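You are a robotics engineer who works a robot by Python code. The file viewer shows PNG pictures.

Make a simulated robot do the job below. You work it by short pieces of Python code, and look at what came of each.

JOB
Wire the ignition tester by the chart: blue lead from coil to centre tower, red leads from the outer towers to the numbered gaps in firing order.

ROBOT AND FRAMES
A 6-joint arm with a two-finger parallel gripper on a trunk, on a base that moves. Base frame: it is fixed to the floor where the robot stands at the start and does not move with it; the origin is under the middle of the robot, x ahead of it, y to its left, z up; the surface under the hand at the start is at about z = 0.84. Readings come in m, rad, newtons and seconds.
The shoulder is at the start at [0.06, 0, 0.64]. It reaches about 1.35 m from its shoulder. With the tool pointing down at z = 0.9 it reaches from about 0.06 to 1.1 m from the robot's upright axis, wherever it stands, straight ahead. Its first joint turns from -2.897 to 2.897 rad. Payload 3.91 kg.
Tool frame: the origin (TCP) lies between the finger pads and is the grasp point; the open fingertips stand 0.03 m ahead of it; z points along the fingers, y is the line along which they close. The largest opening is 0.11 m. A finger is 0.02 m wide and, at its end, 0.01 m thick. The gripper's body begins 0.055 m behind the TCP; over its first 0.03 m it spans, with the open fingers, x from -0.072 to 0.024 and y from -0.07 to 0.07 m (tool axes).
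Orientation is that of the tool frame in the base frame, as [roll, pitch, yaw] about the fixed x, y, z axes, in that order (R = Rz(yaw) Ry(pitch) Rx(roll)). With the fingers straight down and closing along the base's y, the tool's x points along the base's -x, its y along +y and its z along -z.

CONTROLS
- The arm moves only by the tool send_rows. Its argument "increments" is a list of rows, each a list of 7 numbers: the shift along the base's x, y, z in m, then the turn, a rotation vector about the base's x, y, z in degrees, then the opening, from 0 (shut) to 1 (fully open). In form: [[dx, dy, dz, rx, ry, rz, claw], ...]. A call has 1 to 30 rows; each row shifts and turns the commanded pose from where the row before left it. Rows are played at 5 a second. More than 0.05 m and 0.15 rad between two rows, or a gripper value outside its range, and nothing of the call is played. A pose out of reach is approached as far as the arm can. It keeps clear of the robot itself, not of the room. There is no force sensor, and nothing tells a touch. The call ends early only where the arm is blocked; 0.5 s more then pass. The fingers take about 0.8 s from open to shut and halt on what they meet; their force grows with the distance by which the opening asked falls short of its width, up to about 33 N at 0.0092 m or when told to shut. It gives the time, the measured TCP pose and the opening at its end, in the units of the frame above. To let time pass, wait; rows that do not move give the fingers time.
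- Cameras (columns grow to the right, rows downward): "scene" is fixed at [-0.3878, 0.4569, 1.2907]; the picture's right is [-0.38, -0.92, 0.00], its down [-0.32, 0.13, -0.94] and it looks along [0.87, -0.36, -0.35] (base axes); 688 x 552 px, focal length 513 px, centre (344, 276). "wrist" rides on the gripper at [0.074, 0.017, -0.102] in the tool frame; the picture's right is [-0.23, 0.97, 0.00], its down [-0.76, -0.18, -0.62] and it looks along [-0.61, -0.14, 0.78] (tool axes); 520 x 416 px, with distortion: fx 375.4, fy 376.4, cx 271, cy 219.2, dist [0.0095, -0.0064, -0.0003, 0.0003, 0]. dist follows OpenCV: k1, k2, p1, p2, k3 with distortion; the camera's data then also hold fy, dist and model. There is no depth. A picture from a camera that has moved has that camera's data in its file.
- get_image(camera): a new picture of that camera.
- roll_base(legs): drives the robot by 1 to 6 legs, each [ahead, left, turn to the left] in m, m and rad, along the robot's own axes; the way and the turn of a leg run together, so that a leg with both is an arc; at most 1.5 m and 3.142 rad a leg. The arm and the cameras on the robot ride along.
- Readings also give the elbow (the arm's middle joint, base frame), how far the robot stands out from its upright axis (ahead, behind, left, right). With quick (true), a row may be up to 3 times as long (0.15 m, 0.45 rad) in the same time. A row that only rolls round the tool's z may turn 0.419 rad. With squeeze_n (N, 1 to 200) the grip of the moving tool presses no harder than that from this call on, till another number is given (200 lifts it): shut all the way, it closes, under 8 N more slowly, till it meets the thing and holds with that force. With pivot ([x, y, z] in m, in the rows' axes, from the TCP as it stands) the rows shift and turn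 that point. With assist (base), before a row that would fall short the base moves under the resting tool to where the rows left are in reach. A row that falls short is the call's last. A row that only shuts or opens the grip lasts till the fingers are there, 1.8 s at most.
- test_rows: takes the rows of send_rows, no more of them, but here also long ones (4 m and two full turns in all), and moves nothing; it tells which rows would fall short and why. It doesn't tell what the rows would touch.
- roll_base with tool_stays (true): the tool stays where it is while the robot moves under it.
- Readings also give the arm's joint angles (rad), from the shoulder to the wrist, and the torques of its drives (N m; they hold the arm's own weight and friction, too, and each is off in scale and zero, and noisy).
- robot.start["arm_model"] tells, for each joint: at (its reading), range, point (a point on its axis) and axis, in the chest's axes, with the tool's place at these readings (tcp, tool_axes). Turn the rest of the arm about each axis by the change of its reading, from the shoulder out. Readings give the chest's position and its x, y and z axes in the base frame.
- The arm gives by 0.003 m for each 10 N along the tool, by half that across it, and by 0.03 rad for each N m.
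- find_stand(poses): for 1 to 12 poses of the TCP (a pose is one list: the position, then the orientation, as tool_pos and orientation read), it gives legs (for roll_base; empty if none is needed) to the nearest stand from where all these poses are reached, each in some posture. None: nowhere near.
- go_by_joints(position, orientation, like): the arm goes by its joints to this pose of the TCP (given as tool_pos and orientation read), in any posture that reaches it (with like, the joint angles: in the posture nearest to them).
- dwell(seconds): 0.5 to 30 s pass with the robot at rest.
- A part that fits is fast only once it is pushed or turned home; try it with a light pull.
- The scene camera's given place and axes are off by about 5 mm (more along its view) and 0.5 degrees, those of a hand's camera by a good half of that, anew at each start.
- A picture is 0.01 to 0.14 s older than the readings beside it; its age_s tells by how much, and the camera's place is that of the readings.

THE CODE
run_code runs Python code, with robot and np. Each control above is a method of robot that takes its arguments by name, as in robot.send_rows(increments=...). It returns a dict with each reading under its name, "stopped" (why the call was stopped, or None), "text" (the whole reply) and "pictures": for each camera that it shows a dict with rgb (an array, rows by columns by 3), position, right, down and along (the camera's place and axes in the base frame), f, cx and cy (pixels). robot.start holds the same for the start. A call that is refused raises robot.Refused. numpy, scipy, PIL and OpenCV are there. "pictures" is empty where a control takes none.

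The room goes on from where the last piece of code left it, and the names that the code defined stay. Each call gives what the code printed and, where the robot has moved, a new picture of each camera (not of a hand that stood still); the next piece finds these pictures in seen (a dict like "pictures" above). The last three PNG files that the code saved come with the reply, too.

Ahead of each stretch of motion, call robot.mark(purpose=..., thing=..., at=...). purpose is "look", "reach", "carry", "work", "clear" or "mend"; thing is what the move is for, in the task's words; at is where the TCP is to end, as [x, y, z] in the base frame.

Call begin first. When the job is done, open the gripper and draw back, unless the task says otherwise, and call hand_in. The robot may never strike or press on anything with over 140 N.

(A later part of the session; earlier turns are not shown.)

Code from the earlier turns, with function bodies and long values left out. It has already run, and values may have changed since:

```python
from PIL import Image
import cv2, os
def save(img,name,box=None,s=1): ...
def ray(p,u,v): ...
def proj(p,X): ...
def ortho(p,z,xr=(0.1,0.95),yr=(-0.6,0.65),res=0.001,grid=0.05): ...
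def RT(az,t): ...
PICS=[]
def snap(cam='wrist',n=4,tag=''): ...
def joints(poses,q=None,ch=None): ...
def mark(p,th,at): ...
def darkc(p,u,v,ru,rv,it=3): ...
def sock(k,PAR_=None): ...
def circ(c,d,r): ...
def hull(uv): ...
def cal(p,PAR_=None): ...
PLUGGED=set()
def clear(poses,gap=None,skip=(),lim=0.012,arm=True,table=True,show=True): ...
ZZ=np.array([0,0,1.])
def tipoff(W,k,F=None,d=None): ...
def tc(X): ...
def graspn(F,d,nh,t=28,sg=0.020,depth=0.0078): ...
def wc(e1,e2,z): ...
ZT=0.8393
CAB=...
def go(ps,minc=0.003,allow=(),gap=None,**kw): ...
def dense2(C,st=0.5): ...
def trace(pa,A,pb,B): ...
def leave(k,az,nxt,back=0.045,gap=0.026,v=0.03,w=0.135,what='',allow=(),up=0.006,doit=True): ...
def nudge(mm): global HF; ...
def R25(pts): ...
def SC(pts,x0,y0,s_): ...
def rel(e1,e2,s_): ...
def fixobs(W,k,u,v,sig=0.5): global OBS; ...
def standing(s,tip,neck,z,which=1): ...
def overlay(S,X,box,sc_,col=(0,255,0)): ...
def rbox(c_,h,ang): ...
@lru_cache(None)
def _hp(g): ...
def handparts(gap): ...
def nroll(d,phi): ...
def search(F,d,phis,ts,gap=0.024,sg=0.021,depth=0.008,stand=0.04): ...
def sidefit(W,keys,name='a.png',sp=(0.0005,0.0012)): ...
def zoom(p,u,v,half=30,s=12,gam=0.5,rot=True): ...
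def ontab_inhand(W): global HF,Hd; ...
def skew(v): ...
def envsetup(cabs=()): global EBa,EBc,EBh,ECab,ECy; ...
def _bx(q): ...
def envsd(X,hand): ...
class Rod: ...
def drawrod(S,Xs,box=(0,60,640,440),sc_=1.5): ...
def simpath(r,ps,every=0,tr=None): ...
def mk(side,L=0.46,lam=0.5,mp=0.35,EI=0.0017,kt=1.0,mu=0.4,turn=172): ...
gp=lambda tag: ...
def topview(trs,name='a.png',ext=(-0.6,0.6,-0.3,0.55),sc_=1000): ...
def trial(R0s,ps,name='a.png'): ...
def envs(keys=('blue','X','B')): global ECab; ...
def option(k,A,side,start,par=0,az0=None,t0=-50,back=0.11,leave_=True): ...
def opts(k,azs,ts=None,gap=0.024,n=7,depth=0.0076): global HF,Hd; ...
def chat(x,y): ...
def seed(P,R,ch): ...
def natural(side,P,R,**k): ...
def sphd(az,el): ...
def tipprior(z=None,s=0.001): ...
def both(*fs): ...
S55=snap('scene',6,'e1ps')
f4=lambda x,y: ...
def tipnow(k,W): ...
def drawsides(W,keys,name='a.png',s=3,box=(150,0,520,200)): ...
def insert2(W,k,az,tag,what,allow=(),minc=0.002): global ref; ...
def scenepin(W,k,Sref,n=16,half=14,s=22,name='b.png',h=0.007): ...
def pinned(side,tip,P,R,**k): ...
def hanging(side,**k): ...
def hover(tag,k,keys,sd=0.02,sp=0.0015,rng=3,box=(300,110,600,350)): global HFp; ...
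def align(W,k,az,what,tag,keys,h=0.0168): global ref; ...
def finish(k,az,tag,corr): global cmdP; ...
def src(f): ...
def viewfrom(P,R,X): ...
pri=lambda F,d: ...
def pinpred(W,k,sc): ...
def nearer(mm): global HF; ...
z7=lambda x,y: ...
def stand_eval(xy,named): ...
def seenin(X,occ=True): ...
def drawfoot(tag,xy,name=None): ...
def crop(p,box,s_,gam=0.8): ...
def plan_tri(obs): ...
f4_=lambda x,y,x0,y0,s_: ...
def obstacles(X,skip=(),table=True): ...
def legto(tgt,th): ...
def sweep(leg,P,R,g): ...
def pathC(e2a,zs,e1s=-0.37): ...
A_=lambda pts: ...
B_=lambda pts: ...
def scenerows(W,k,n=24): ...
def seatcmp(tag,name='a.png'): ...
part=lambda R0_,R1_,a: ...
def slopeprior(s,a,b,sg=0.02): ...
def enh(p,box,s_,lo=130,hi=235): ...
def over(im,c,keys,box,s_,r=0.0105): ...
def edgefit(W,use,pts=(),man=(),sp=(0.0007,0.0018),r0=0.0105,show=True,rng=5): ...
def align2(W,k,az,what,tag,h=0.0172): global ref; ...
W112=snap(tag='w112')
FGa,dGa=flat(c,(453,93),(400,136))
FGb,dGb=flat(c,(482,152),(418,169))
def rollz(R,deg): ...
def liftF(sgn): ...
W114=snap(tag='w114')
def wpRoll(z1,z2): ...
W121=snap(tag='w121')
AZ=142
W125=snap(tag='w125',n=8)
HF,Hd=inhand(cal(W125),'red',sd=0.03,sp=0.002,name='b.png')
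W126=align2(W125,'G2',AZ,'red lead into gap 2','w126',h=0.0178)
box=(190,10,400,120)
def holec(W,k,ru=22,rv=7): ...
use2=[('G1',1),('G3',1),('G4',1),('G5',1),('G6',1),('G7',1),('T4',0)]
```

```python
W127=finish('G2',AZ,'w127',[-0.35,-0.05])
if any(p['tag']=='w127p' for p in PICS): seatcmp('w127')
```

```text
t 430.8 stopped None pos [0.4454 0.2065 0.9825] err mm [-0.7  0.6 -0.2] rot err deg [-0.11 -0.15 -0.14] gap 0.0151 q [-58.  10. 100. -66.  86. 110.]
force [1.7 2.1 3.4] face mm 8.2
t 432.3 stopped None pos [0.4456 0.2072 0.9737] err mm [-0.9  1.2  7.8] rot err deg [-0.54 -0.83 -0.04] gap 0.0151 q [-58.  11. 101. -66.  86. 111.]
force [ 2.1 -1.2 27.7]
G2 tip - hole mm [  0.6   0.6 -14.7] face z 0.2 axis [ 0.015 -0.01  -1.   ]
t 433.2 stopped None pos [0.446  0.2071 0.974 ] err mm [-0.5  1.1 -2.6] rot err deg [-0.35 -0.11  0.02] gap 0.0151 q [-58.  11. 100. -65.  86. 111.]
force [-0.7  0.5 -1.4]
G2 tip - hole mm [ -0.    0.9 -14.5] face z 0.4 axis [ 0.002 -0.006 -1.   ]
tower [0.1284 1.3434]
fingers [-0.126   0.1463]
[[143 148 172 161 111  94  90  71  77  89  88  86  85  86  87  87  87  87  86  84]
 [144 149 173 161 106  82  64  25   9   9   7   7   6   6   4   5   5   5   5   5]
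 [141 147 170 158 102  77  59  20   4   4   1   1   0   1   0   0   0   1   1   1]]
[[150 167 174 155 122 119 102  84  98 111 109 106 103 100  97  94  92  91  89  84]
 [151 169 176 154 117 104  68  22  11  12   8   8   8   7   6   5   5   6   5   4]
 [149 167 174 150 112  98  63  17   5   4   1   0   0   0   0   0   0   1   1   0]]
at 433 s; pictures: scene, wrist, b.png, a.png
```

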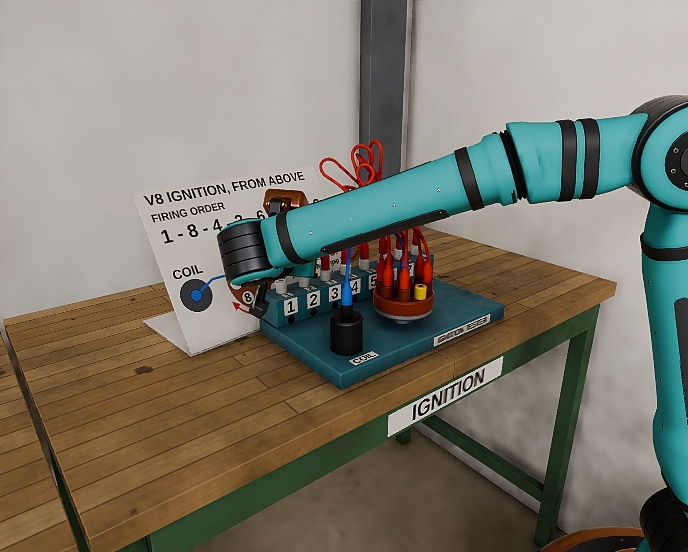

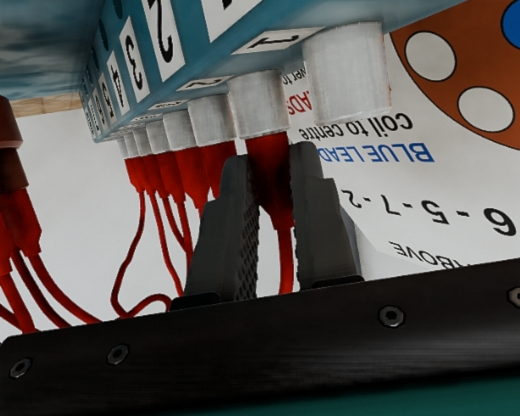

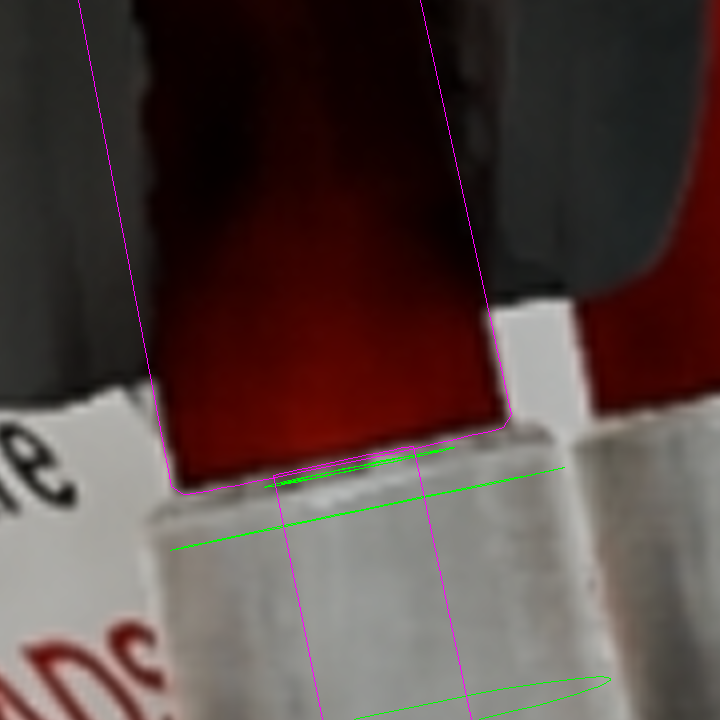

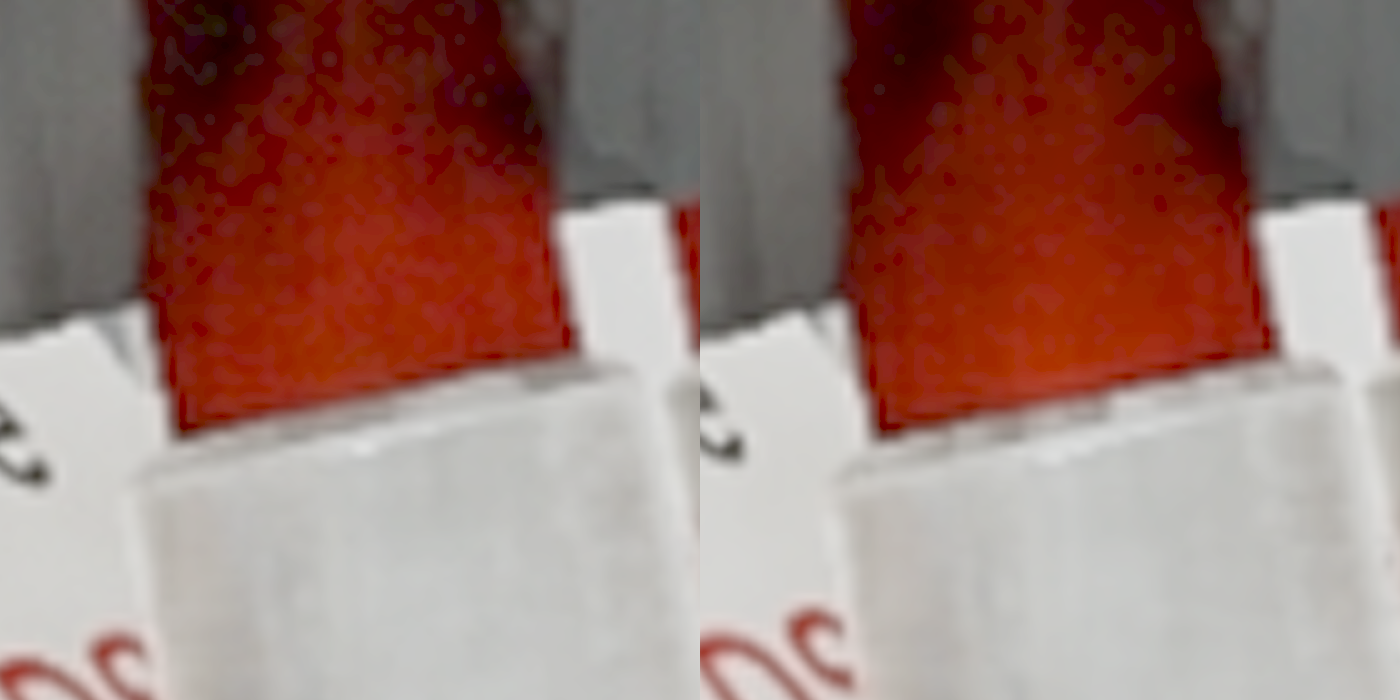

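```python
PLUGGED.add('G2')
CAB['F']=np.array([sock('T7')+[0,0,0.04],wc(0.02,-0.03,1.04),wc(-0.02,-0.015,1.10),wc(-0.04,0.03,1.20),wc(-0.07,0.03,1.19),wc(-0.10,0.04,1.14),wc(-0.125,0.11,1.08),sock('G2')+[0,0,0.04]])
CAB['J']=np.array([sock('T3')+[0,0,0.04],sock('T3')+[0,0,0.09],wc(-0.06,0.04,1.11),wc(-0.13,0.02,1.135),wc(-0.135,-0.01,1.125),wc(-0.09,0.06,1.08),wc(-0.074,0.125,1.05),sock('G3')+[0,0,0.04]])
FG=FGa.copy(); dG=sphd(-8,0)
Pg,Rg,n=graspn(FG,dG,ZZ,25,0.021,0.0074); g=0.032/0.11
R1=RT(150,-58); R2=RT(185,-56); R4=RT(-8,48); R3=rollz(RT(186,-56),-75)
ps=leave('G2',AZ,[(wc(-0.225,0.065,1.06),RT(145,-62),g),(wc(-0.21,0.01,1.25),RT(160,-58),g),(wc(-0.03,0.02,1.33),rollz(R2,-30),g),(wc(0.19,0.20,1.28),rollz(RT(186,-54),-120),g),(wc(0.25,0.40,1.10),RT(-10,38),g),(Pg+n*0.10,Rg,0.034/0.11)],back=0.04,gap=0.026,up=0.012,v=0.04,w=0.145)
print(len(ps)); clear(ps,lim=0.06); print(np.degrees(joints(ps)[::3]).round(0))
```

```text
40
close: tip-plugG2 -1.1@0, orange-~F 1.1@0, tip-G2 5.1@0, finger-plugG2 8.3@0, tip-~F 12.0@0, finger-~F 14.2@0, tip-G1 14.7@3, finger-G1 18.0@1, finger-G2 20.4@0, tip-plugG3 23.2@1, tip-G3 29.6@1, tip-bar 30.2@1, tip-~J 35.3@1, orange-~J 36.2@0, finger-bar 40.5@1, body-G1 42.1@0, fore-~J 42.9@0, body-~F 44.2@0, finger-plugG3 45.7@1, body-plugK 46.6@3, body-~blue 48.9@0, finger-~J 51.6@1, body-bar 52.7@0, fore-~blue 53.4@0, fore-~E 53.5@39, finger-G3 54.2@1, body-K 55.9@3
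[[ -58.   10.  101.  -65.   85.  111.]
 [ -60.   10.  100.  -65.   88.  111.]
 [ -65.    9.   94.  -61.   92.  106.]
 [ -67.    4.   87.  -60.   92.   93.]
 [ -67.   -1.   82.  -58.   90.   76.]
 [ -58.   -9.   86.  -51.   75.   45.]
 [ -45.  -13.   85.  -35.   64.    7.]
 [ -35.  -12.   85.  -27.   58.  -27.]
 [ -26.   -9.   84.  -19.   53.  -61.]
 [ -19.   -5.   82.  -12.   50.  -94.]
 [ -15.    2.   78.   -8.   51. -121.]
 [ -14.   11.   73.  -11.   55. -140.]
 [ -14.   22.   66.  -15.   60. -154.]
 [ -13.   30.   62.   -9.   65. -158.]]
at 433 s; pictures: none, as the robot has not moved
```

```python
mark('clear','red lead in gap 2',ps[4][0]); go(ps[:5],allow=[('tip','plugG2'),('tip','G2')])
mark('reach','last red lead, for the yellow tower and gap 1',Pg); go(ps[5:23]); go(ps[23:])
W128=snap(tag='w128'); S128=snap('scene',n=10,tag='s128')
Image.fromarray(crop(W128,(0,0,520,340),2.4,0.9)).save('a.png'); save(S128['rgb'],'b.png',(260,100,480,340),5)
```

```text
close: tip-plugG2 -1.1@0, orange-~F 1.1@0, tip-G2 5.1@0, finger-plugG2 8.3@0
t 434.8 stopped None pos [0.4145 0.2315 0.9855] err mm [-0.5  0.9 -1.1] rot err deg [-0.26  0.18 -0.13] gap 0.0261 q [-61.  11.  99. -64.  89. 111.]
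close: 
t 438.9 stopped None pos [0.4749 0.0001 1.3087] err mm [ 0.6 -0.1 -0.2] rot err deg [-0.04  0.24  0.28] gap 0.0318 q [-32. -11.  85. -25.  56. -38.]
close: 
t 443.1 stopped None pos [ 0.8775 -0.0698  0.9715] err mm [-0.6  2.7  0.2] rot err deg [-0.17  0.1   0.06] gap 0.0342 q [ -14.   30.   62.  -10.   65. -157.]
at 443 s; pictures: scene, wrist, a.png, b.png
```

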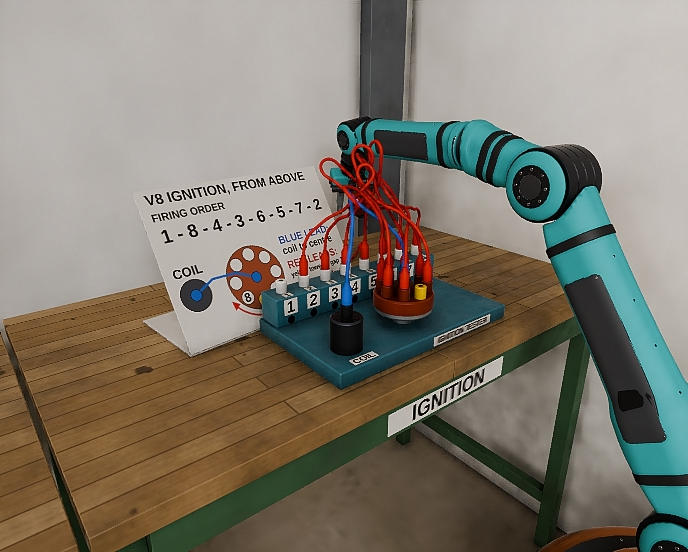

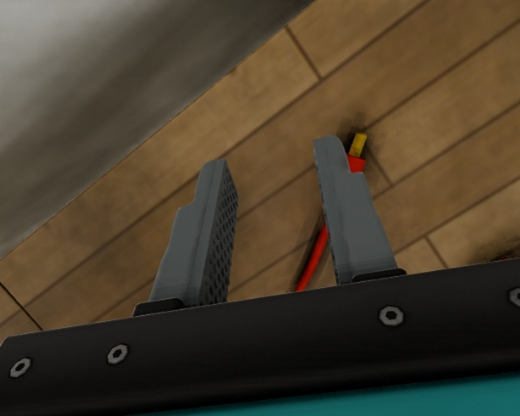

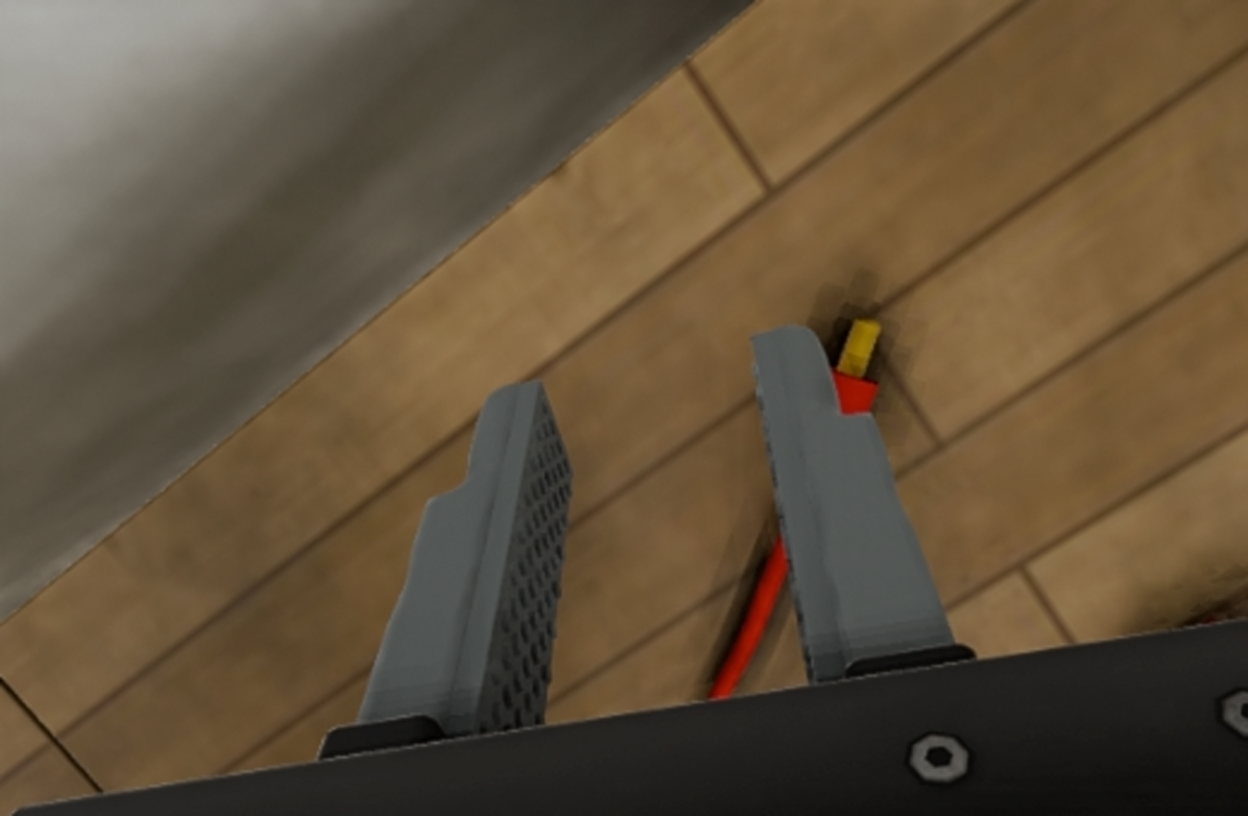

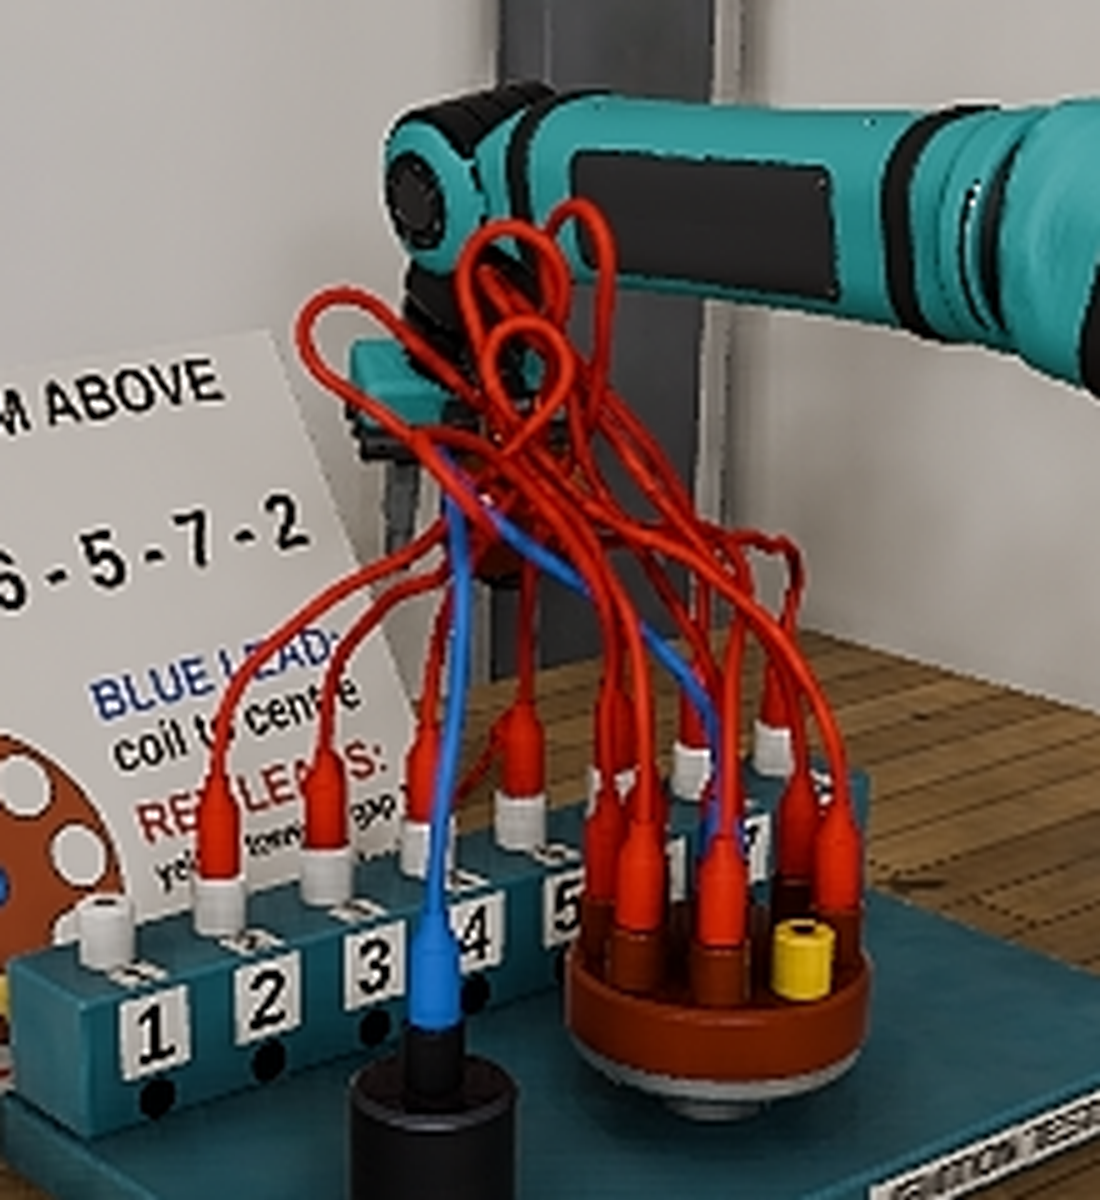

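```python
import inspect
names=['graspn','snap','flat','refit','both','tipprior','slopeprior','ptprior','standing','search','grip','ontab_inhand','inhand','ortho','crop','save','viewfrom','plan','poseF','RT','rollz','part','inspose','opts','clear','joints','go','mark','sync','hanging','drawsides','sides','edgefit','nearer','tipoff','scenerows','align2','finish','seatcmp','home','leave','nroll','cal','wc','tc','sock']
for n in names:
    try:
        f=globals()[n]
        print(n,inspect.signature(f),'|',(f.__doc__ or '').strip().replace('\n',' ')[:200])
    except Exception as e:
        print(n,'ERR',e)
print(PLUGGED)
from PIL import Image
Image.fromarray(W128['rgb']).resize((1040,832),Image.LANCZOS).save('/tmp/a.png')
Image.fromarray(S128['rgb']).resize((1376,1104),Image.LANCZOS).save('/tmp/b.png')
```

```text
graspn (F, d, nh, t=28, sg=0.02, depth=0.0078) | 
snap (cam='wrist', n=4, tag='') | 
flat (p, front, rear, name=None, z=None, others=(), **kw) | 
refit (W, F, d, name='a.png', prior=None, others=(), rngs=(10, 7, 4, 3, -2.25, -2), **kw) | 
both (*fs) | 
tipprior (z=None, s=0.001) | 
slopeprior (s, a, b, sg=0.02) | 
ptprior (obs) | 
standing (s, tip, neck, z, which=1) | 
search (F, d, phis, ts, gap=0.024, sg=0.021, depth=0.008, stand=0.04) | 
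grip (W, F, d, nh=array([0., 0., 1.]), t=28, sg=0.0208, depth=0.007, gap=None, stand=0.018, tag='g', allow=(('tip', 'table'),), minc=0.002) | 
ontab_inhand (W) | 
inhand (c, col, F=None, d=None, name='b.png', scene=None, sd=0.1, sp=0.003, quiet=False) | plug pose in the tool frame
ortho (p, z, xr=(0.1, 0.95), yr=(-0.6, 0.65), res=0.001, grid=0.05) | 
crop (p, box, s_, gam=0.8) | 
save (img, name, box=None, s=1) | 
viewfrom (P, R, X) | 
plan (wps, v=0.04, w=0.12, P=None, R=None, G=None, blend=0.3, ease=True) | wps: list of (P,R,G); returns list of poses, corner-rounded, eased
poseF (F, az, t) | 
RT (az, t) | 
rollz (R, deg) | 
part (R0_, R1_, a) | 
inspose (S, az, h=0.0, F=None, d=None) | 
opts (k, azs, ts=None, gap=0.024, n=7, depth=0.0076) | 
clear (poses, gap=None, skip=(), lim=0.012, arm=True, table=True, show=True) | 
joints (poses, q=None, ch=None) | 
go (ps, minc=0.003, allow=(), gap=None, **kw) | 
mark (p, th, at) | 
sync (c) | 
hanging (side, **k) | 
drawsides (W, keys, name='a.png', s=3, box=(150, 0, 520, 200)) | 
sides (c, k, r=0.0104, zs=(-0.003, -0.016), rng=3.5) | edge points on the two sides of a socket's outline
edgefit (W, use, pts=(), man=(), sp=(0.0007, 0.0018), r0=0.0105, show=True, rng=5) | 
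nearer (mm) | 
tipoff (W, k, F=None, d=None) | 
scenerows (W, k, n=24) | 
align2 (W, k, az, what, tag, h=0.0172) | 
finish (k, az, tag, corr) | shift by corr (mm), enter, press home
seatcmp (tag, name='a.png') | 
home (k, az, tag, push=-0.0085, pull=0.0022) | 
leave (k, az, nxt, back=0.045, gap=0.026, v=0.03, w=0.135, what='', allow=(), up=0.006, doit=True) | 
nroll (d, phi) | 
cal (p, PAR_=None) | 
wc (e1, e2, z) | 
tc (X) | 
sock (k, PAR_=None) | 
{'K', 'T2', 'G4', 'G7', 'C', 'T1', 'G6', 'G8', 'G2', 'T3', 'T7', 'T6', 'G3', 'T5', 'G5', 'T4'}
at 443 s; pictures: a.png, b.png
```

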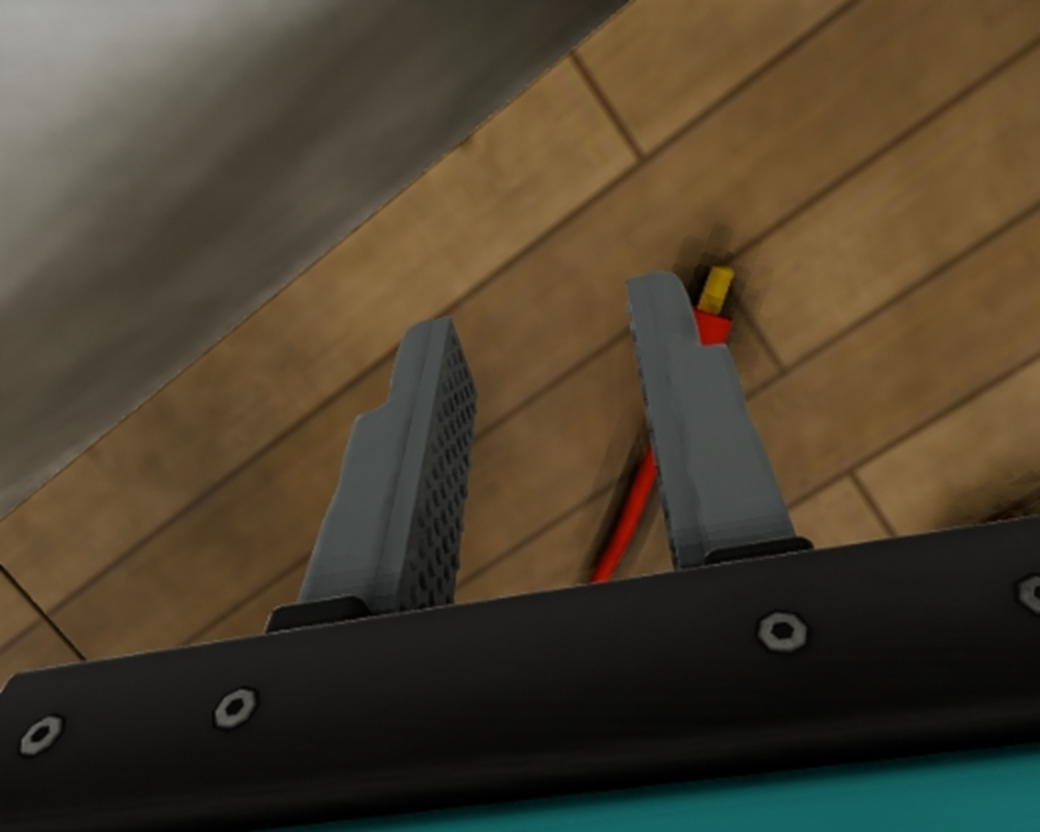

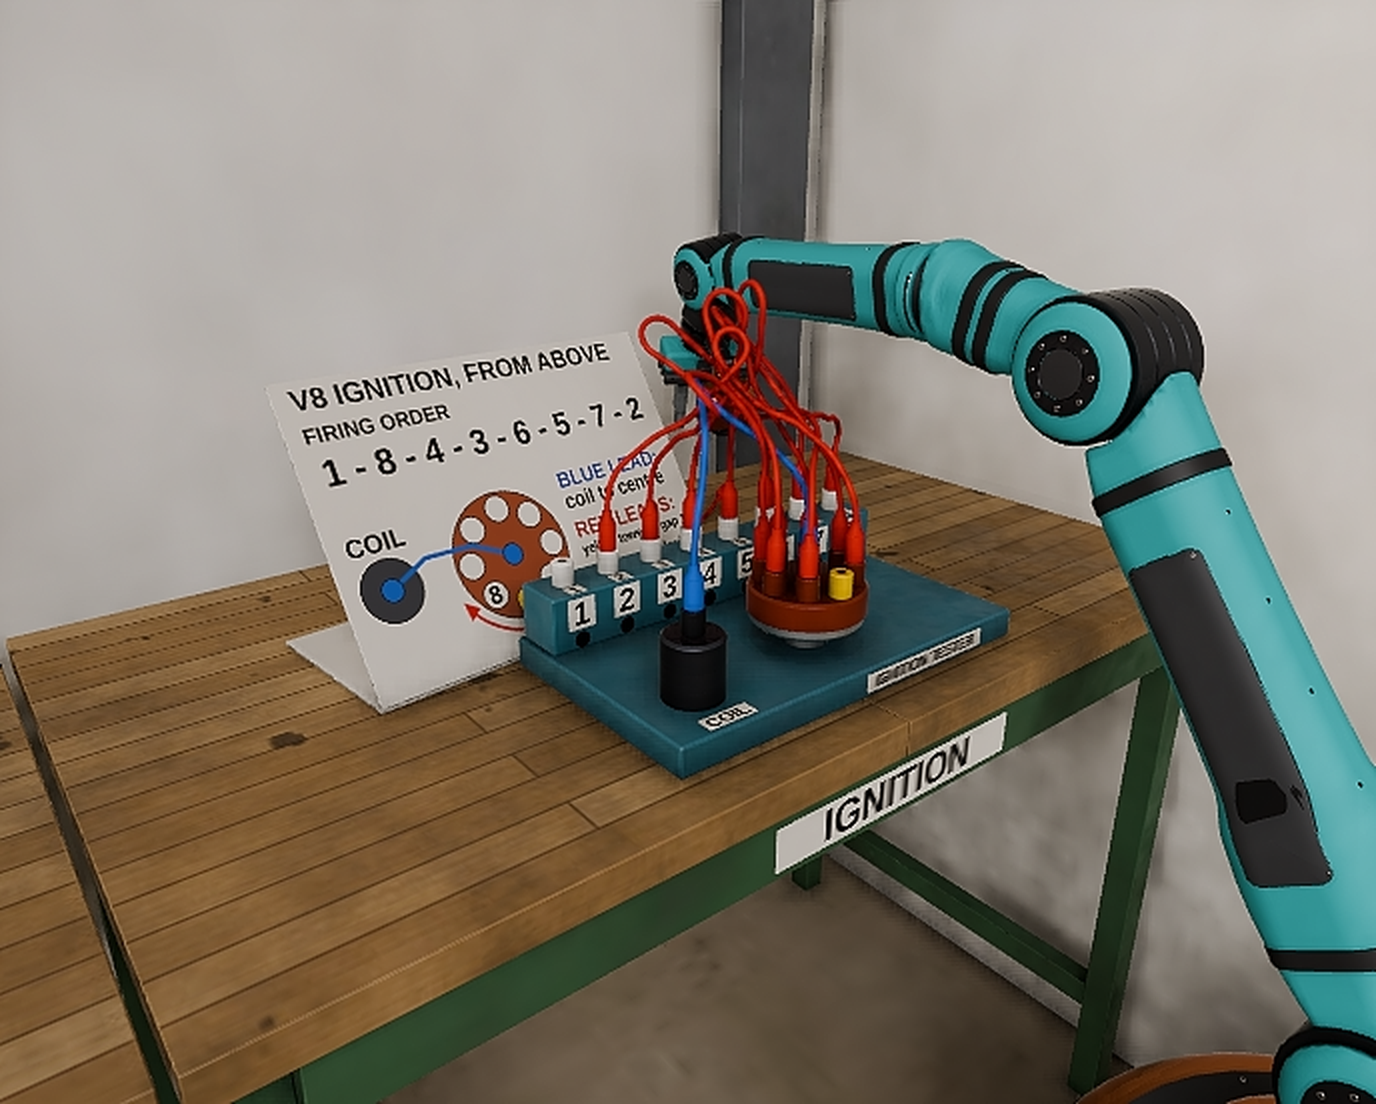

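```python
import re
ims=[]
for k in ['W112','W114','W128']:
    p=cal(globals()[k])
    o=ortho(p,ZT+0.006,xr=(0.6,1.05),yr=(-0.33,0.12),res=0.0008)
    print(type(o),getattr(o,'shape',getattr(o,'size',None)))
    ims.append(np.array(o))
Image.fromarray(np.hstack(ims)).save('/tmp/a.png')
Image.fromarray(np.hstack([W112['rgb'],W114['rgb'],W121['rgb']])).save('/tmp/b.png')
print(FGa,dGa,FGb,dGb)
```

```text
<class 'numpy.ndarray'> (563, 563, 3)
<class 'numpy.ndarray'> (563, 563, 3)
<class 'numpy.ndarray'> (563, 563, 3)
[ 0.9023 -0.0759  0.8477] [ 0.9982 -0.0604  0.0044] [ 0.8923 -0.1152  0.8477] [ 0.8842 -0.4671 -0.0017]
at 443 s; pictures: a.png, b.png
```

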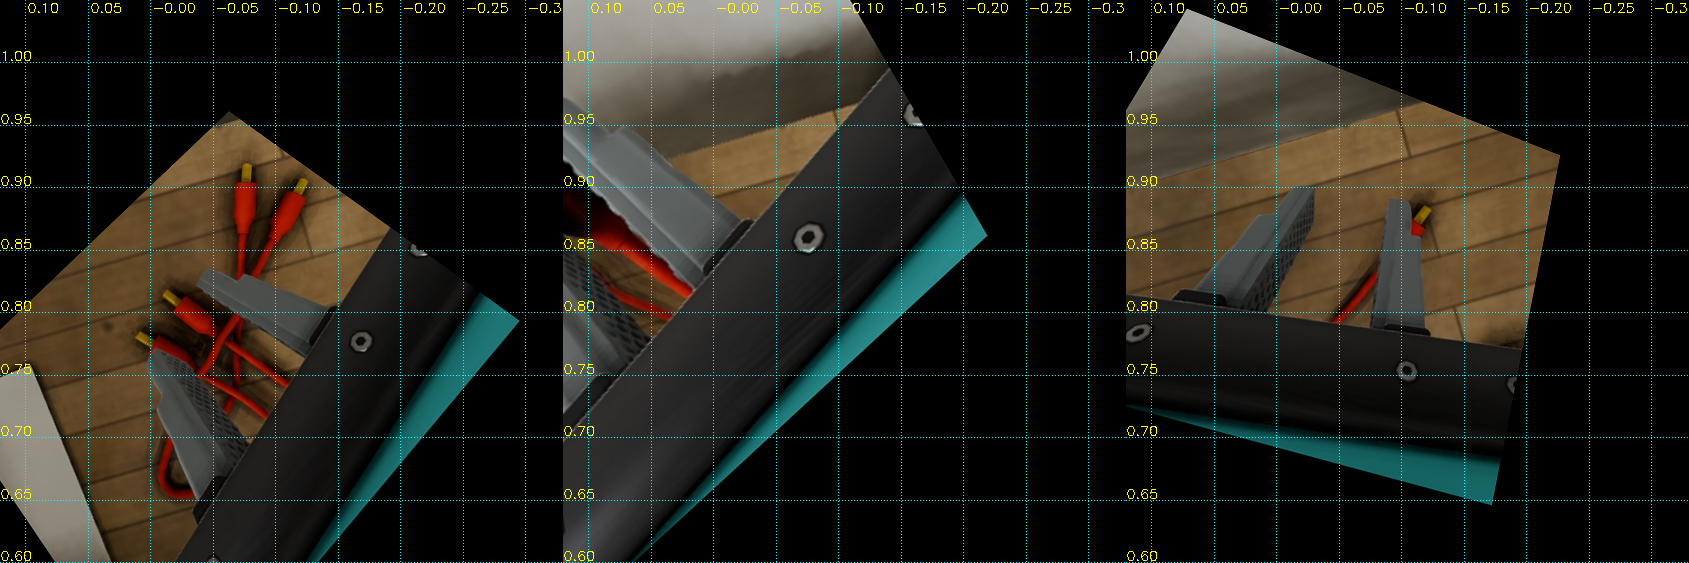

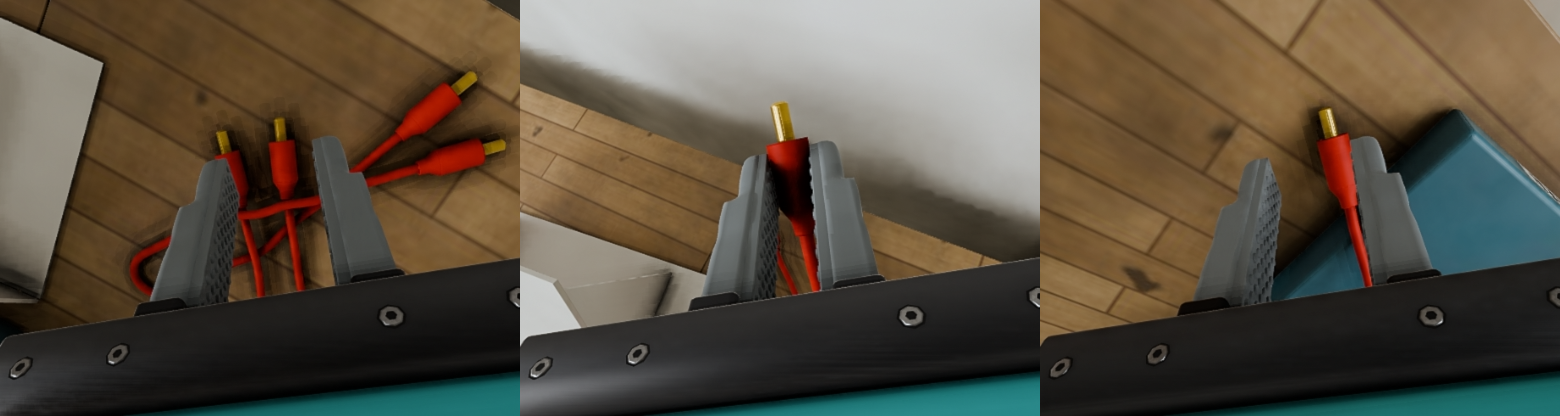

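```python
W=snap(n=12,tag='128b')
im=crop(W,(420,210,520,290),9,0.55)
Image.fromarray(np.array(im)).save('/tmp/a.png')
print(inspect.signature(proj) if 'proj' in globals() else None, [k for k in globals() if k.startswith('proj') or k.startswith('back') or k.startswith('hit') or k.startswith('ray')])
S=snap('scene',n=12)
im=crop(S,(330,190,520,310),6,0.8)
Image.fromarray(np.array(im)).save('/tmp/b.png')
```

```text
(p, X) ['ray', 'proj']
at 443 s; pictures: a.png, b.png
```

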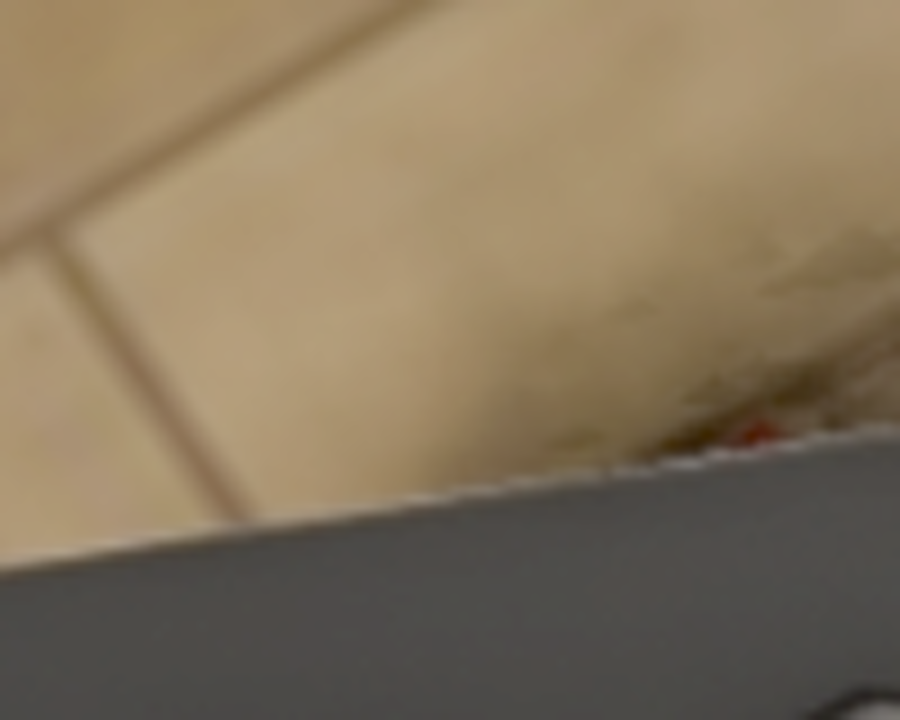

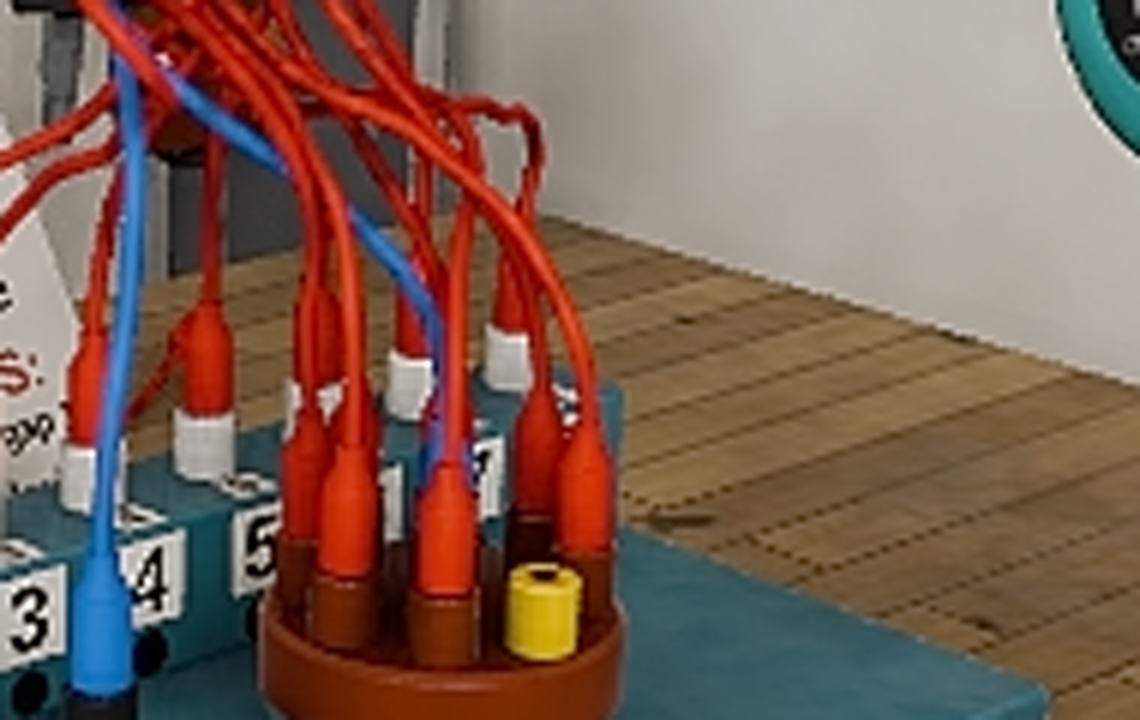

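```python
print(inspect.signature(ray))
c=cal(W)
def onz(p,u,v,z):
    r=ray(p,u,v); r=np.array(r)
    if r.ndim==2: o,dv=r
    else: o,dv=np.array(p['position']),r
    return o+dv*(z-o[2])/dv[2]
for uv in [(361,134),(354,158),(326,226),(300,290),(504,258)]:
    X=onz(c,*uv,ZT+0.008); print(uv,X.round(4),np.round(tc(X),3))
cs=cal(S)
for X in [(0.872,-0.115),(0.835,-0.083),(0.793,-0.048),(0.75,-0.02),(0.70,0.0),(0.655,-0.025),(0.70,-0.06),(0.75,-0.13),(0.78,-0.19)]:
    print(X,np.round(proj(cs,np.r_[X,ZT+0.005]),1))
ss=sorted([k for k in globals() if re.match(r'^S\d+[a-z]*$',k)],key=lambda s:(int(re.findall(r'\d+',s)[0]),s)); print(ss[-20:])
im=crop(S,(325,215,425,275),12,0.8)
Image.fromarray(np.array(im)).save('/tmp/a.png')
ims=[np.array(crop(globals()[k],(325,215,425,275),6,0.8)) for k in ss[-14:]]
Image.fromarray(np.vstack([np.hstack(ims[i:i+3]) for i in (0,3,6,9)])).save('/tmp/b.png')
```

```text
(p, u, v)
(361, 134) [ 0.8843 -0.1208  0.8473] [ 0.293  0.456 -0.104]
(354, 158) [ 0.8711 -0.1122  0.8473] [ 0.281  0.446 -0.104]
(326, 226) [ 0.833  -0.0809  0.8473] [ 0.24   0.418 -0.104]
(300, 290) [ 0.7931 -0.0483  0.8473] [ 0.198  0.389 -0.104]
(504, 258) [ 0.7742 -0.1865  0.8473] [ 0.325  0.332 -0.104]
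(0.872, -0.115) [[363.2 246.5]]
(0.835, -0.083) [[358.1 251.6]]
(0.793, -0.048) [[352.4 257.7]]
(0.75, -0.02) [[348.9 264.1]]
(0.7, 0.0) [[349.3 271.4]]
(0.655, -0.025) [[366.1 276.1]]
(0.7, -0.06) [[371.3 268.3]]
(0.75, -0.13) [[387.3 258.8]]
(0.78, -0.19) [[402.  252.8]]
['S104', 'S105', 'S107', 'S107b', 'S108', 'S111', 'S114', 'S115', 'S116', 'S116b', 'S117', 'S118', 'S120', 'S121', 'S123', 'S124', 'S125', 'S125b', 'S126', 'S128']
at 443 s; pictures: a.png, b.png
```

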